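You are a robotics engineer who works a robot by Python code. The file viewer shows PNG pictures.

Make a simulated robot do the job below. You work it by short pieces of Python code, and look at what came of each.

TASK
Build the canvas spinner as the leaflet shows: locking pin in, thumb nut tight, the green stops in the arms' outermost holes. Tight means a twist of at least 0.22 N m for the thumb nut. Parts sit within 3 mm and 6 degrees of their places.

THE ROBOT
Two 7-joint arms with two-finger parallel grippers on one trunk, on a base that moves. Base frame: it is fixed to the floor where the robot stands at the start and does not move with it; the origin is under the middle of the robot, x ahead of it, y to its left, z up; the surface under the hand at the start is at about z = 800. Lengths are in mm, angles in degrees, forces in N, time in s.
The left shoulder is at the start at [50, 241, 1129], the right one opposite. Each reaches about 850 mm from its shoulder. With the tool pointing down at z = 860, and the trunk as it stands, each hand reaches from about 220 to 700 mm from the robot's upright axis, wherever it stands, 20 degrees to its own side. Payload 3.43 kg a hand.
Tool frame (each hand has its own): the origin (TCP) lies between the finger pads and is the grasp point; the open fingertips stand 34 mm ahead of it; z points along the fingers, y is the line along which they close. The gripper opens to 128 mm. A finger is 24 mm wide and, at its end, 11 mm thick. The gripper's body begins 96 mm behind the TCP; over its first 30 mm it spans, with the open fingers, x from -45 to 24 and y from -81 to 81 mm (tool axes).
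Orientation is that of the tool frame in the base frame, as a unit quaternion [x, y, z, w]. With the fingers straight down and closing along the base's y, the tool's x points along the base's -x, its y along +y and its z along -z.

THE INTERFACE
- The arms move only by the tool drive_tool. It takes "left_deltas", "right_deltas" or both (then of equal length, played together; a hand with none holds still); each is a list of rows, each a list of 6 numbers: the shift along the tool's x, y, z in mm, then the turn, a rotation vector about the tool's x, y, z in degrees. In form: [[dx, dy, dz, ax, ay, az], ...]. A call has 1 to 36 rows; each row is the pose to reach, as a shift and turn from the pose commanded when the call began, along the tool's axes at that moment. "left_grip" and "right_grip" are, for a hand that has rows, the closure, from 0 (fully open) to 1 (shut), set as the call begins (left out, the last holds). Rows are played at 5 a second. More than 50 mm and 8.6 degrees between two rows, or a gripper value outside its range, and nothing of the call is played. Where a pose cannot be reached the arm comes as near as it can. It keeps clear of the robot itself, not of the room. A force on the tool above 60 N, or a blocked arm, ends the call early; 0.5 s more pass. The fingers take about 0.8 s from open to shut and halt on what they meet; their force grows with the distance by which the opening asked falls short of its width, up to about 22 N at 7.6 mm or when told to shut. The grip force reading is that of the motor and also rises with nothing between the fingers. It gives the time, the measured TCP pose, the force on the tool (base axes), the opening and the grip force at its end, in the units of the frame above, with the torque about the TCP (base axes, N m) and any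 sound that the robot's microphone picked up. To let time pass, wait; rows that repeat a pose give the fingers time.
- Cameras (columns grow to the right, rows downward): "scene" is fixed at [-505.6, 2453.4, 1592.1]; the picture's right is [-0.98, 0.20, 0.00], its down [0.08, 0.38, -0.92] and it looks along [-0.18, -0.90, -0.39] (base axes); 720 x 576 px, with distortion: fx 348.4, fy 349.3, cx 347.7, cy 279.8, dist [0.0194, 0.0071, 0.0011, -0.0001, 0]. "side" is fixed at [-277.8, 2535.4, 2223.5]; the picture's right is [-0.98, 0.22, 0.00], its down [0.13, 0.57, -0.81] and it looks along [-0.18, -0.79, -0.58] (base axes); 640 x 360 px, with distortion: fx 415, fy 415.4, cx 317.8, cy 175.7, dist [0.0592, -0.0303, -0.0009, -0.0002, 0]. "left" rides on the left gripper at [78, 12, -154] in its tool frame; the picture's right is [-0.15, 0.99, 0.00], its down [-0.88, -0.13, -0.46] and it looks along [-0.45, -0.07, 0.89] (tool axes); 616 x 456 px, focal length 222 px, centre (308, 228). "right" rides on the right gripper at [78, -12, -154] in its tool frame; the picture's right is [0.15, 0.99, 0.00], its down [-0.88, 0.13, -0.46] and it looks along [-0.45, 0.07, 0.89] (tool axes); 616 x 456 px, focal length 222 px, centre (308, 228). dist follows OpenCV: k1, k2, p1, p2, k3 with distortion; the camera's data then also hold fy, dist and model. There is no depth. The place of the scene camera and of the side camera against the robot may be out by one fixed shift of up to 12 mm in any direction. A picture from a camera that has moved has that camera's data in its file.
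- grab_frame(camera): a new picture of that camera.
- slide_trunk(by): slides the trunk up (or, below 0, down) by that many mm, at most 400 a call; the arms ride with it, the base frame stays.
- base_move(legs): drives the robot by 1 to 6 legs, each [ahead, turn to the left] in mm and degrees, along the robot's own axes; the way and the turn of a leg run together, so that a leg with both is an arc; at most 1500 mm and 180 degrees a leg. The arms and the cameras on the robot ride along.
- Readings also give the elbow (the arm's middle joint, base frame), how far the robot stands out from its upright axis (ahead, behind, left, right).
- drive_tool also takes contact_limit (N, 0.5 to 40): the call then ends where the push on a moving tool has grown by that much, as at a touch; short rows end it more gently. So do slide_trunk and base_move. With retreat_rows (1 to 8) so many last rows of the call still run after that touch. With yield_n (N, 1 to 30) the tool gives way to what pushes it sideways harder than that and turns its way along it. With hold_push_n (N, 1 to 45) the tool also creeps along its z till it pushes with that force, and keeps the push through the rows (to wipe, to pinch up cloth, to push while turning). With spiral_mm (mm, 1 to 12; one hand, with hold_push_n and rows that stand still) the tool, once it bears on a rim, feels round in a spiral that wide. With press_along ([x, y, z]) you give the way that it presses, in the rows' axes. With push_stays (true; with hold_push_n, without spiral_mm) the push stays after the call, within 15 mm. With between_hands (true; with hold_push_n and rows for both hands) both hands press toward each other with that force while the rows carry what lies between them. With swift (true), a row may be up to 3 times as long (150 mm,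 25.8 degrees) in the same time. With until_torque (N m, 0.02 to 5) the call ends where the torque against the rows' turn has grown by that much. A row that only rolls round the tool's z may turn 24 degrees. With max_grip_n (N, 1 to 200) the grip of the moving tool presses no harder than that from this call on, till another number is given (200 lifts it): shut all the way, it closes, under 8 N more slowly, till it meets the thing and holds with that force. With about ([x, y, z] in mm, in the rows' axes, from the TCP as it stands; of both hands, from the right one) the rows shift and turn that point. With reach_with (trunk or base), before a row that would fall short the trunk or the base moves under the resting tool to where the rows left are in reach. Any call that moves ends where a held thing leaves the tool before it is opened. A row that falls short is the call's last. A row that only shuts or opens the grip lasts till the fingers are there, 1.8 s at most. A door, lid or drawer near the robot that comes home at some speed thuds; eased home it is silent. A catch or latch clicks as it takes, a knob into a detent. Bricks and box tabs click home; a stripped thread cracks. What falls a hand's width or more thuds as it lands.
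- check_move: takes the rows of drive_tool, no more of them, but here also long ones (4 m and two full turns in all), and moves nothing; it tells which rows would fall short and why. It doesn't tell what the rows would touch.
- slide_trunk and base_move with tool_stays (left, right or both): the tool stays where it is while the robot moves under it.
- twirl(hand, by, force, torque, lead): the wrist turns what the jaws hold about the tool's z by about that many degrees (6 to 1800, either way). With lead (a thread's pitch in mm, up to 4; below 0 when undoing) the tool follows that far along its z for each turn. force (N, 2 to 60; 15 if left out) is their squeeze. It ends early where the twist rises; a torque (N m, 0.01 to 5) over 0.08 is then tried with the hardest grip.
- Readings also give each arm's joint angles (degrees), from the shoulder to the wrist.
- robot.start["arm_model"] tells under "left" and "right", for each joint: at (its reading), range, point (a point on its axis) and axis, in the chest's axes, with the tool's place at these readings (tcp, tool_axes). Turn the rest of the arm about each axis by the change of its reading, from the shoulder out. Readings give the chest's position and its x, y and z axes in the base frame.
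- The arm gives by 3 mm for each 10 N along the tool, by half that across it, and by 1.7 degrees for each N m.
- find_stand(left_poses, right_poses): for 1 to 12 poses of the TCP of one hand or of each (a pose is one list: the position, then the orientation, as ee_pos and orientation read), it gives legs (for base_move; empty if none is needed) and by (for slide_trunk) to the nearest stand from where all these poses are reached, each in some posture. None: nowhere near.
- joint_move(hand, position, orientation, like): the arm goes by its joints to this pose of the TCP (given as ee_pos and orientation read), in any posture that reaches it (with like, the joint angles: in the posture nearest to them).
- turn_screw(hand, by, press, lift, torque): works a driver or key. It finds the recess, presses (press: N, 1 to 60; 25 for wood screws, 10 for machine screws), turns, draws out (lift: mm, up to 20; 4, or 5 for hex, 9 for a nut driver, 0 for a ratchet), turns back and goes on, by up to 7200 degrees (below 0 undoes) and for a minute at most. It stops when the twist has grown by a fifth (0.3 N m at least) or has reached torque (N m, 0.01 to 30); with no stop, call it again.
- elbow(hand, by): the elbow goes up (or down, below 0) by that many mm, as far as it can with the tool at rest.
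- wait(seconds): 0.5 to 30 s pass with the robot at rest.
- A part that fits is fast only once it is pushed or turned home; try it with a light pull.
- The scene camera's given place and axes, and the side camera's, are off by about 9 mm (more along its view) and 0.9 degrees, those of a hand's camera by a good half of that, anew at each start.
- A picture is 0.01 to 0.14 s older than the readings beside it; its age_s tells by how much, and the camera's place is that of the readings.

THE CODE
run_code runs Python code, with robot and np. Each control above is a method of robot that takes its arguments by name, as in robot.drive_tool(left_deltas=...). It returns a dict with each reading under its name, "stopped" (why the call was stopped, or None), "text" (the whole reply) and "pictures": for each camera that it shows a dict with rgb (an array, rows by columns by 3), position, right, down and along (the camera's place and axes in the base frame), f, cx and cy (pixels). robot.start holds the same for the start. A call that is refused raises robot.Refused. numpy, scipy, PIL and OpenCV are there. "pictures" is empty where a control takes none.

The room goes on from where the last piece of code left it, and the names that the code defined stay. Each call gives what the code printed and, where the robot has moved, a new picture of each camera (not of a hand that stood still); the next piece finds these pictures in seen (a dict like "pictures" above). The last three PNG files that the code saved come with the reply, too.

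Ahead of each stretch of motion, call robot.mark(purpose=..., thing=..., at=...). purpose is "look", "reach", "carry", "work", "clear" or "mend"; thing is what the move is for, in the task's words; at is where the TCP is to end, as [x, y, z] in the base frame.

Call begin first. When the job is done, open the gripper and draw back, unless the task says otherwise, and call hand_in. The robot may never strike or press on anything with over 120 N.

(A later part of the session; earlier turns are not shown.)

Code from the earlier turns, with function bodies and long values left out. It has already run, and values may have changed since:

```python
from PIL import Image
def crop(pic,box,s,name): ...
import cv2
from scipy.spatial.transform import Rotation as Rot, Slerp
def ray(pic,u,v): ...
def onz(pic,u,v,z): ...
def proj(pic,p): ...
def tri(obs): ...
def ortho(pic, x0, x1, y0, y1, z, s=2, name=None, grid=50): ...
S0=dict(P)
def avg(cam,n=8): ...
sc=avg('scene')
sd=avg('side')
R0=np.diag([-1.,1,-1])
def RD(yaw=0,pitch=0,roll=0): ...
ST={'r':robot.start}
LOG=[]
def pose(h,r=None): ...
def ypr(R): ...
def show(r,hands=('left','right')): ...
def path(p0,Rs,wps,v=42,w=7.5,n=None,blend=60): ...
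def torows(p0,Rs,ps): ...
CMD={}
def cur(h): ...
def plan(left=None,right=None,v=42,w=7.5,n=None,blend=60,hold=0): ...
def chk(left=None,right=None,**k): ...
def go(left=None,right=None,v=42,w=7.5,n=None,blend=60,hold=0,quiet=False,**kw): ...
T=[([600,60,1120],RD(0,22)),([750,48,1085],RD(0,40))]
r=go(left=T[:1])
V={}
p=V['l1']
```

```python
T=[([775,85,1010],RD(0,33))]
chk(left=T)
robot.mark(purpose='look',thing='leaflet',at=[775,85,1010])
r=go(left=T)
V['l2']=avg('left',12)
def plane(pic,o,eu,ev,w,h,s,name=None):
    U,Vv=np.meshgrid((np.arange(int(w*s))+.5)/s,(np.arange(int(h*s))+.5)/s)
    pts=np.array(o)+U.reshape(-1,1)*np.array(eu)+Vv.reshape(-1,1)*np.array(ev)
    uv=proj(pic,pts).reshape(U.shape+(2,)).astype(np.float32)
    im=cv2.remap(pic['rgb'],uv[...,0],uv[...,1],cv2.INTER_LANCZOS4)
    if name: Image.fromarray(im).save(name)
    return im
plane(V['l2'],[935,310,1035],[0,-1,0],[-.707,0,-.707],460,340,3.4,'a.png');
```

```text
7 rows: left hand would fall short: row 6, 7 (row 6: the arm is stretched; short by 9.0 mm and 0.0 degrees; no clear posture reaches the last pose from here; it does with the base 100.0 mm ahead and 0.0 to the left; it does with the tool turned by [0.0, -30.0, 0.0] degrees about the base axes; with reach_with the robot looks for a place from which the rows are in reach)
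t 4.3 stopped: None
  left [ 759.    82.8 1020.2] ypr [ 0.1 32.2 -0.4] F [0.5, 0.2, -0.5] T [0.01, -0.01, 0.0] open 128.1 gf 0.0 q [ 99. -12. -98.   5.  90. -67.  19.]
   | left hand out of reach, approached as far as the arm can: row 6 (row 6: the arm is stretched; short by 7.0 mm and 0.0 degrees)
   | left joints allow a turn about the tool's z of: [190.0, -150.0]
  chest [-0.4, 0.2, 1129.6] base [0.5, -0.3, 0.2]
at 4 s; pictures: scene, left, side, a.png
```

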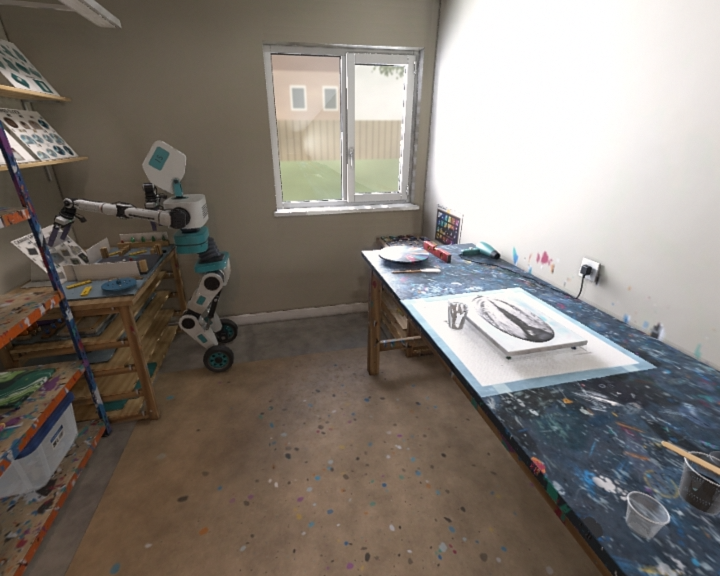

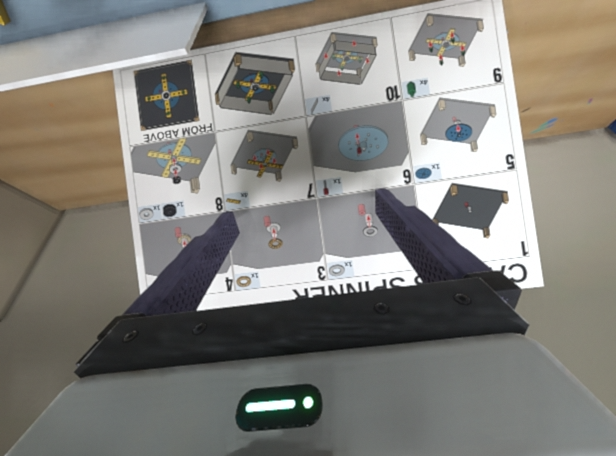

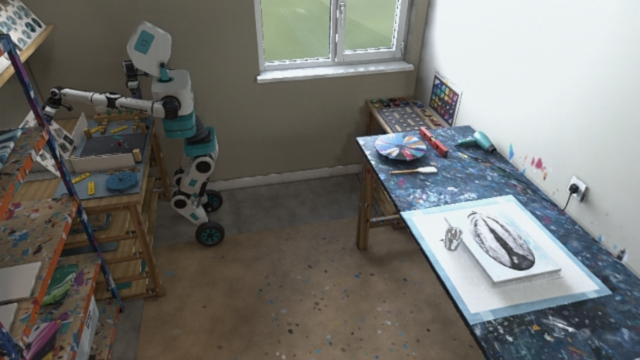

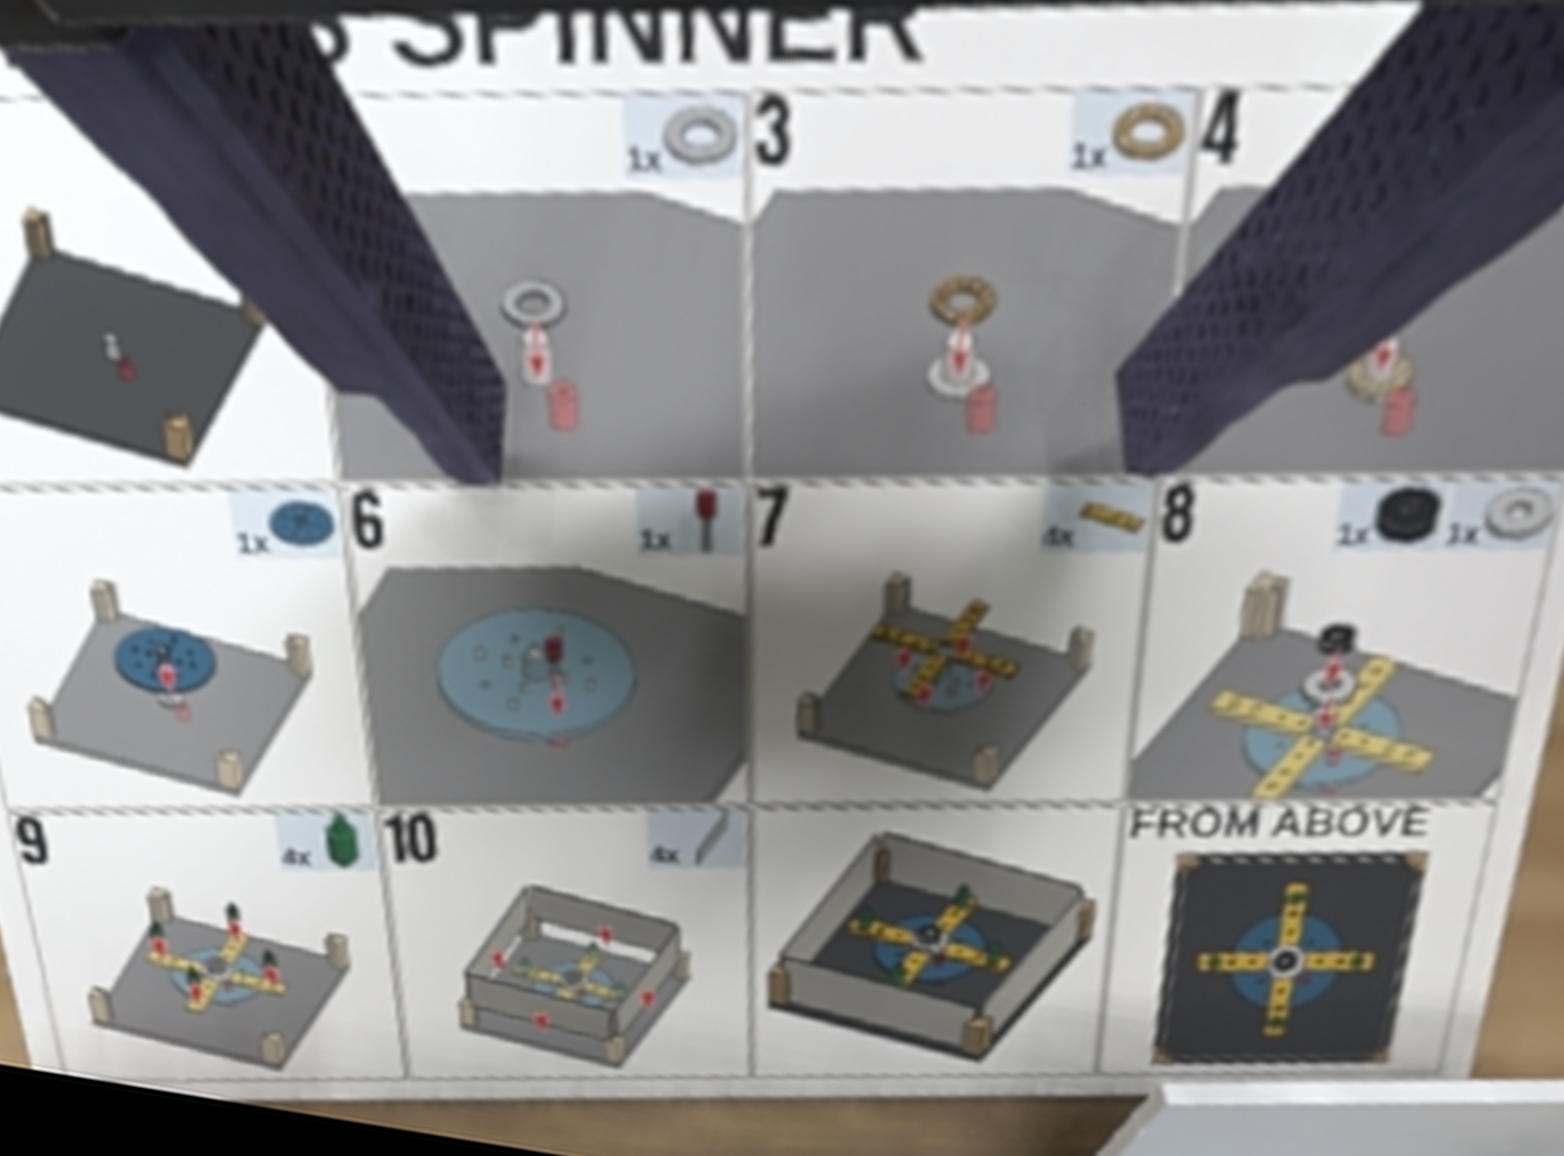

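```python
p=V['l2']
def rot180(pic,box,s,name):
    im=Image.fromarray(pic['rgb']).crop(box); im=im.resize((int(im.width*s),int(im.height*s)),Image.LANCZOS).rotate(180); im.save(name)
rot180(p,(115,35,320,225),7,'a.png')
rot180(p,(300,0,530,205),6.5,'b.png')
rot180(V['l1'],(220,120,460,310),6,'c.png')
```

```text
at 4 s; pictures: a.png, b.png, c.png
```

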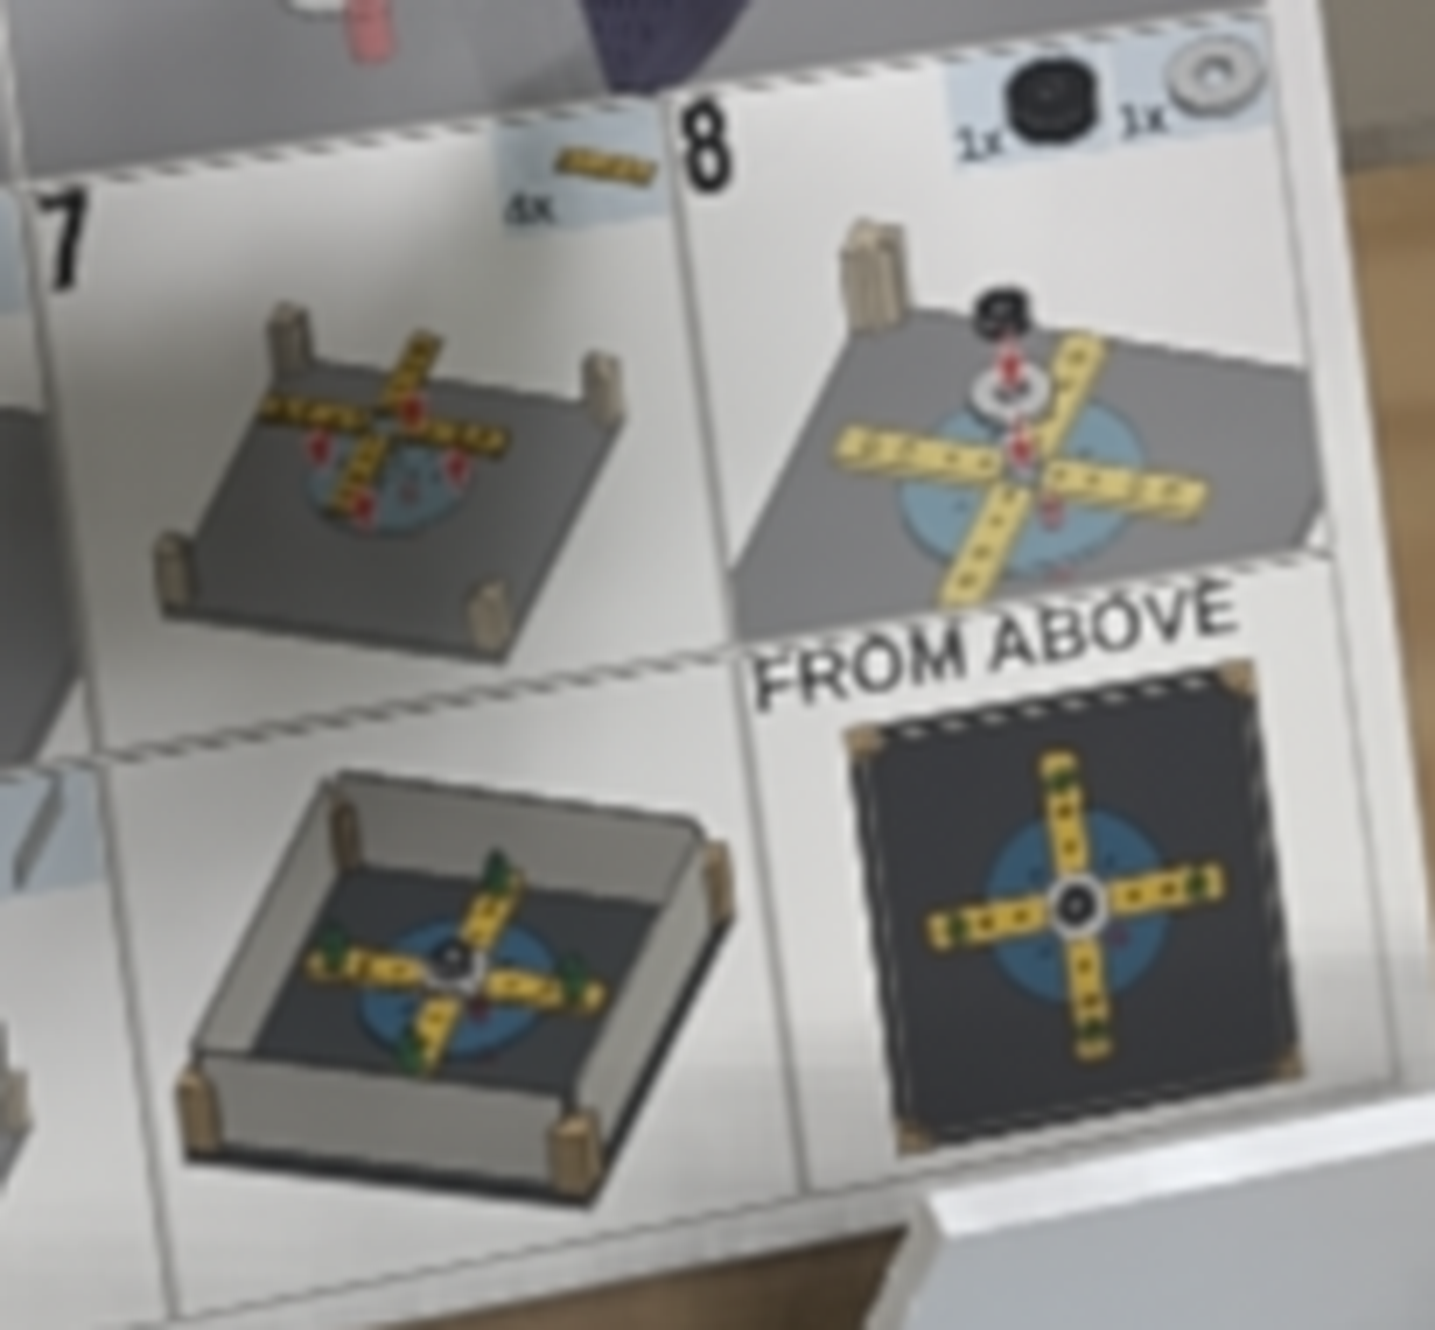

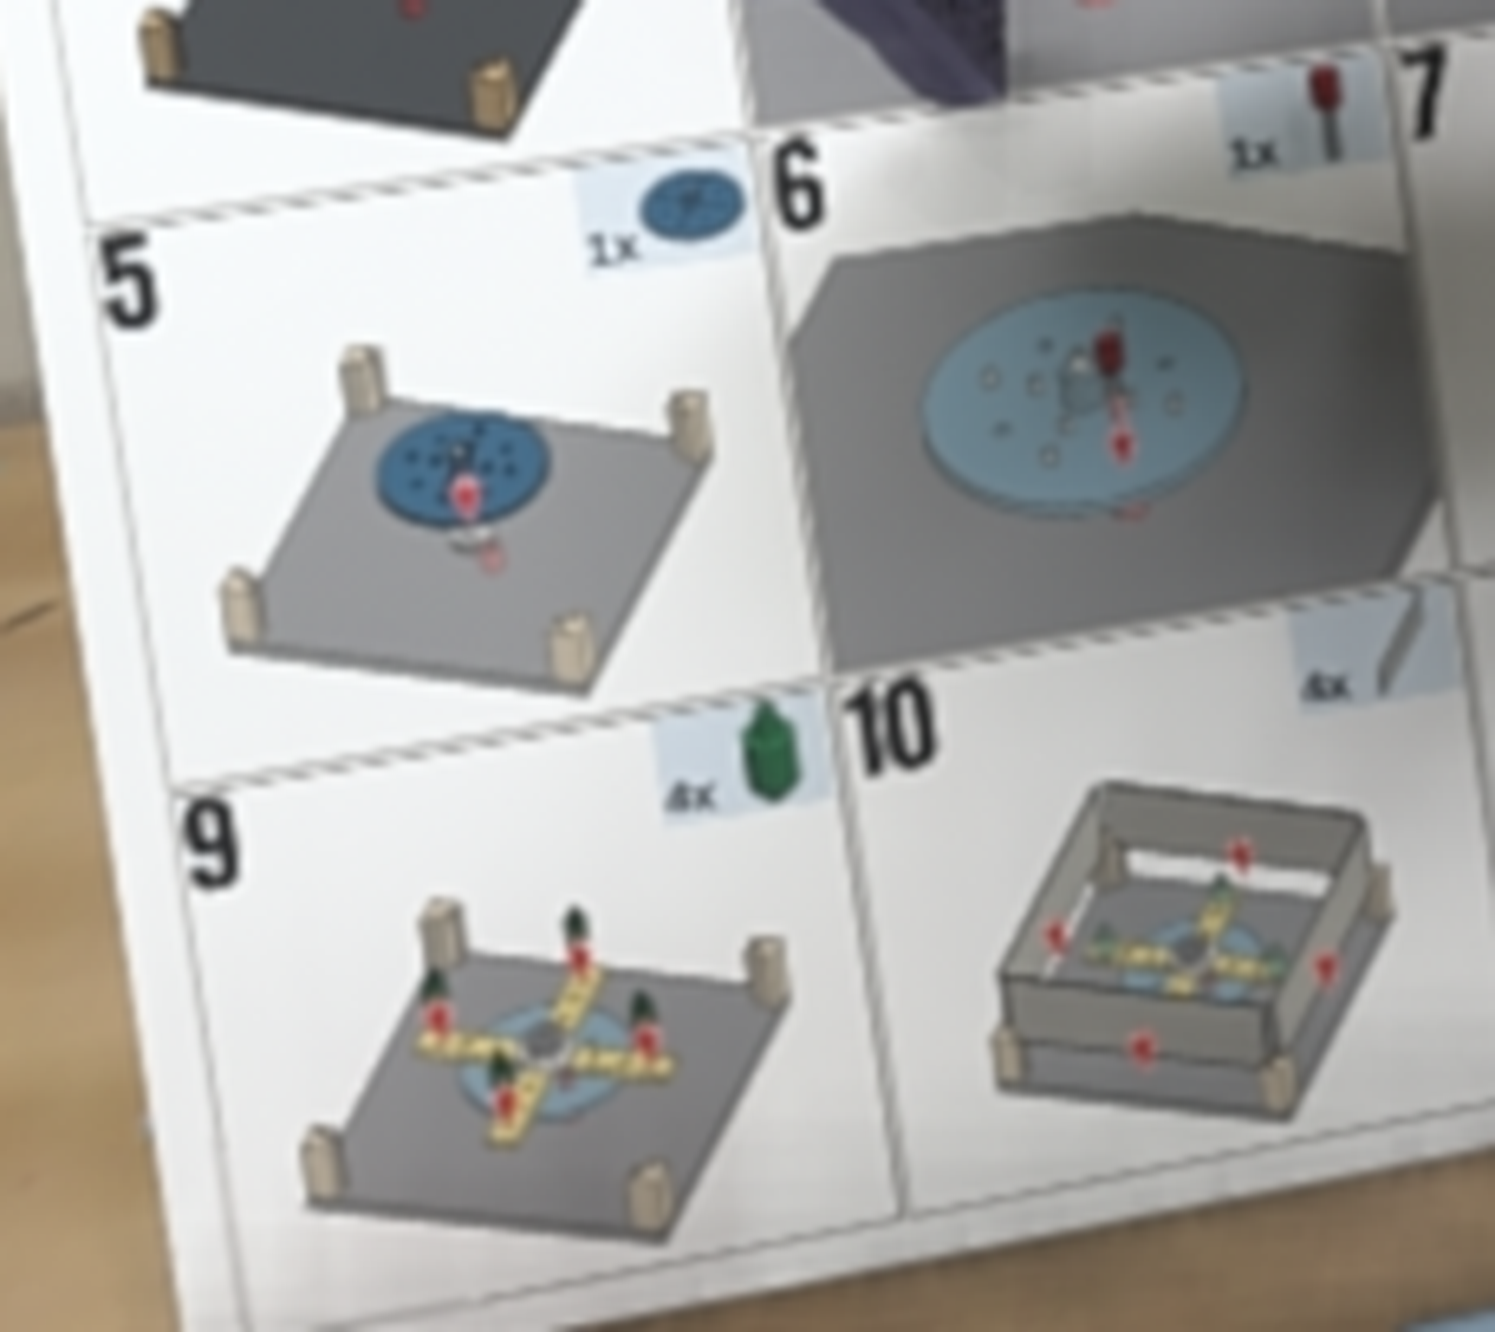

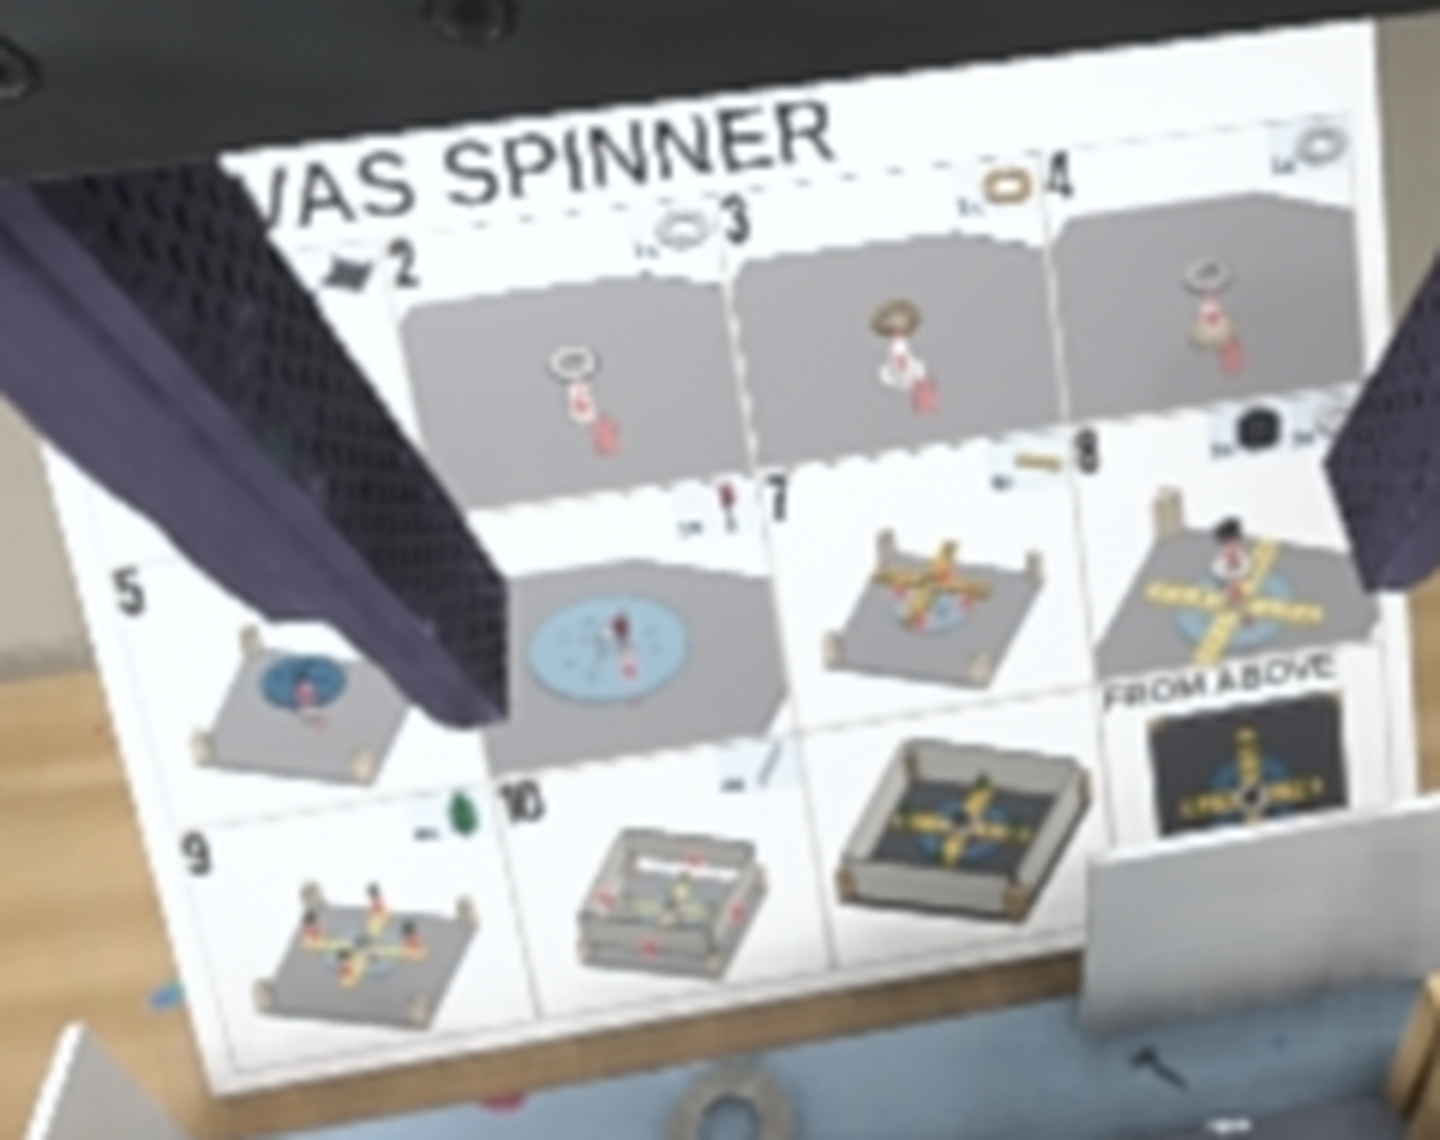

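```python
L0,Rr0=S0['left'],S0['right']
print('knee L front',tri([(L0,315,99),(Rr0,397,126)]))
print('knee R front',tri([(L0,241,112),(Rr0,313,111)]))
def ony(pic,u,v,y):
    o,d=ray(pic,u,v); return o+d*(y-o[1])/d[1]
print(ony(sc,179,322,130),ony(sd,171,203,130))
crop(sc,(90,220,260,430),6,'a.png')
crop(sd,(80,120,240,310),7,'b.png')
print(robot.find_stand(left_poses=[[664,128,836,0,1,0,0],[632,512,836,0,1,0,0]],right_poses=[[680,-160,920,0,1,0,0],[295,-190,836,0,1,0,0]])['text'])
print(r['text'])
```

```text
knee L front (array([183.6, 116.4, 492. ]), [4.9, 4.9])
knee R front (array([ 183.5, -127.4,  498.1]), [3.0, 3.0])
[220.4 130.  370.1] [214.6 130.  394.9]
legs: None
by: None
time: 4.3
left_ee_pos: [759.0, 82.8, 1020.2]
left_orientation: [0.0, 0.961, -0.003, 0.277]
left_ft_force: [0.5, 0.2, -0.5]
left_torque: [0.01, -0.01, 0.0]
left_opening: 128.1
left_gripper_force: 0.0
left_joint angles: [99.1, -12.3, -97.5, 5.4, 90.3, -67.3, 19.4]
left_elbow: [344.4, 155.2, 1174.7]
left hand out of reach, approached as far as the arm can: row 6 (row 6: the arm is stretched; short by 7.0 mm and 0.0 degrees)
right_ee_pos: [276.1, -128.9, 1034.6]
right_orientation: [0.0, 1.0, 0.0, 0.0]
right_ft_force: [-0.6, 0.1, 0.1]
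right_torque: [0.0, -0.01, 0.03]
right_opening: 127.7
right_gripper_force: 0.1
right_joint angles: [89.1, 32.8, -56.1, 131.2, -67.1, 115.0, -76.7]
right_elbow: [320.8, -395.5, 1138.6]
left joints allow a turn about the tool's z of: [190.0, -150.0]
trunk travel left (down, up): [-300.0, 101.0]
robot x, y, heading: [0.5, -0.3, 0.2]
stands out: [788.0, 280.0, 301.0, 465.0]
chest position: [-0.4, 0.2, 1129.6]
chest axes: [[1.0, 0.0001, 0.0], [-0.0001, 1.0, -0.0001], [0.0, 0.0001, 1.0]]
at 4 s; pictures: scene, side, a.png, b.png
```

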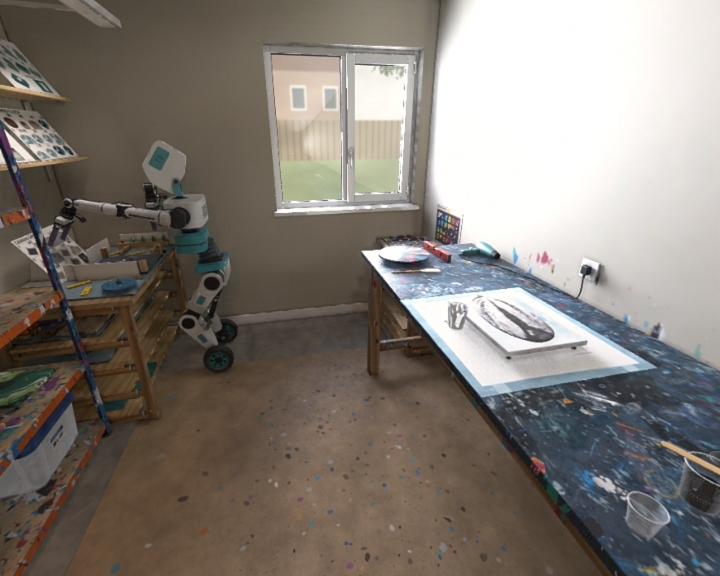

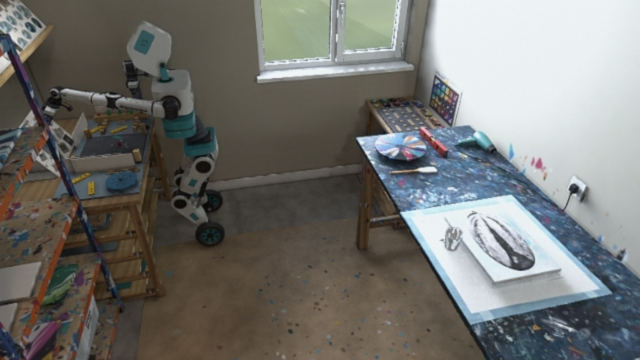

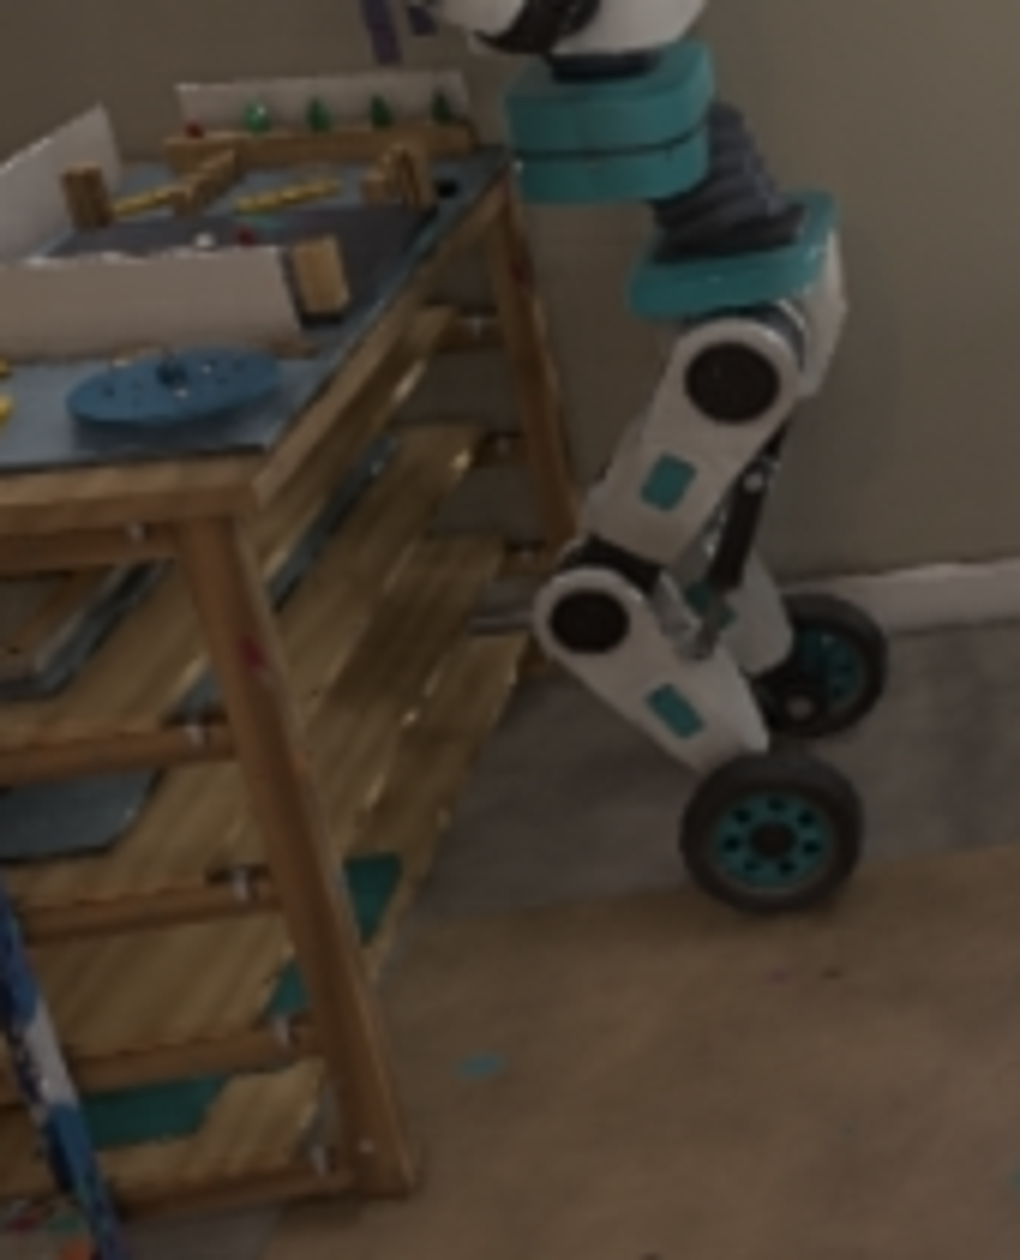

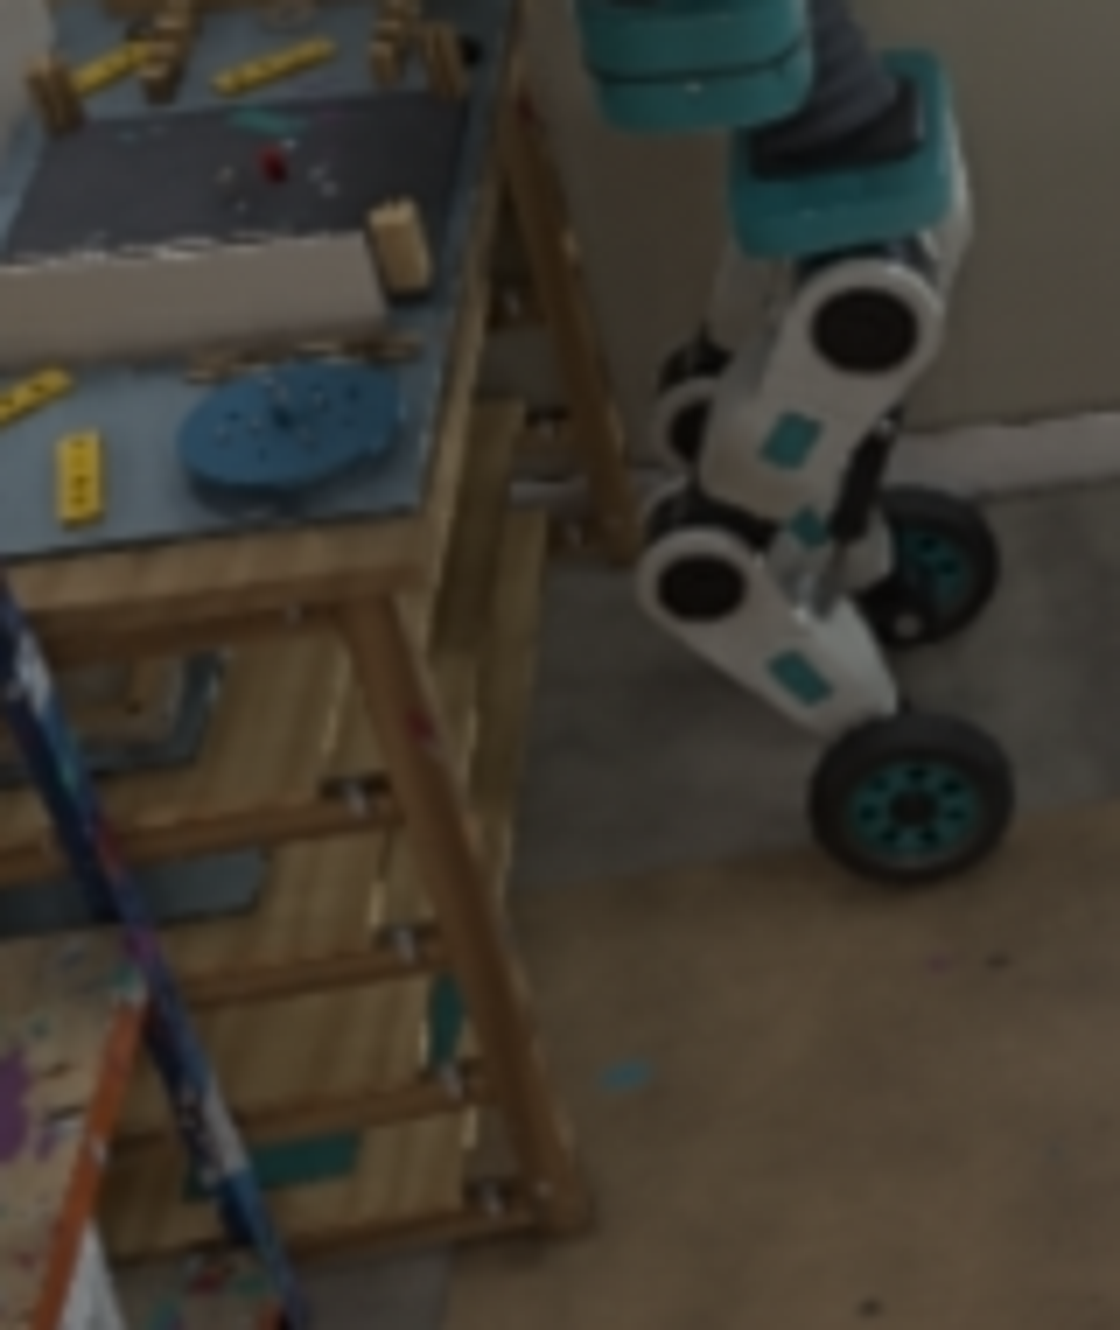

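```python
print('wall foot',onz(sc,300,316,0),onz(sc,360,311,0),onz(sd,300,179,0),onz(sd,240,186,0))
print('baseboard from hands',onz(Rr0,244,60,0),onz(Rr0,235,60,90),onz(L0,204,120,0),onz(L0,197,120,90))
print(tri([(sc,90+478/6,220+430/6),(sd,80+525/7,120+402/7)]))
print(tri([(sc,90+503/6,220+540/6),(sd,80+548/7,120+512/7)]))
print(tri([(sc,90+252/6,220+487/6),(sd,80+437/7,120+540/7)]),'table corner')
print(tri([(sc,90+415/6,220+1190/6),(sd,80+592/7,120+1225/7)]),'leg foot')
for a in [(453,310),(478,430),(503,540),(530,637)]: print(ony(sc,90+a[0]/6,220+a[1]/6,-370))
for a in [(525,402),(548,512)]: print(ony(sd,80+a[0]/7,120+a[1]/7,-370))
print('table far corner',ony(sc,90+512/6,220+152/6,-450))
c=robot.check_move(right_deltas=[[-200,-250,100,0,0,0]]);print(c)
crop(Rr0,(0,0,308,228),4,'a.png')
crop(V['l1'],(0,60,250,330),4,'b.png')
```

```text
wall foot [-641.6 -462.6    0. ] [-1217.1  -446.3     0. ] [-797.2 -487.     0. ] [-257.4 -500.9    0. ]
baseboard from hands [  28.6 -445.9    0. ] [  46.8 -458.5   90. ] [ 165.5 -465.7    0. ] [ 164.1 -462.1   90. ]
(array([287. ,   9.4, 547.1]), [11.0, 11.0])
(array([304.9, -44. , 374.6]), [12.9, 12.9])
(array([292.2, 517.1, 742.1]), [19.5, 19.5]) table corner
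(array([ 343.5,  472.9, -133.4]), [7.6, 7.6]) leg foot
[ 396.  -370.   565.6]
[ 397.6 -370.   391.2]
[ 396.3 -370.   223.4]
[ 388.7 -370.    68.1]
[ 383.8 -370.   287.7]
[ 392.3 -370.   131.8]
table far corner [ 308.4 -450.   753.2]
{'stopped': None, 'text': 'every row is in reach', 'every row is in reach': '', 'pictures': {}}
at 4 s; pictures: scene, side, a.png, b.png
```

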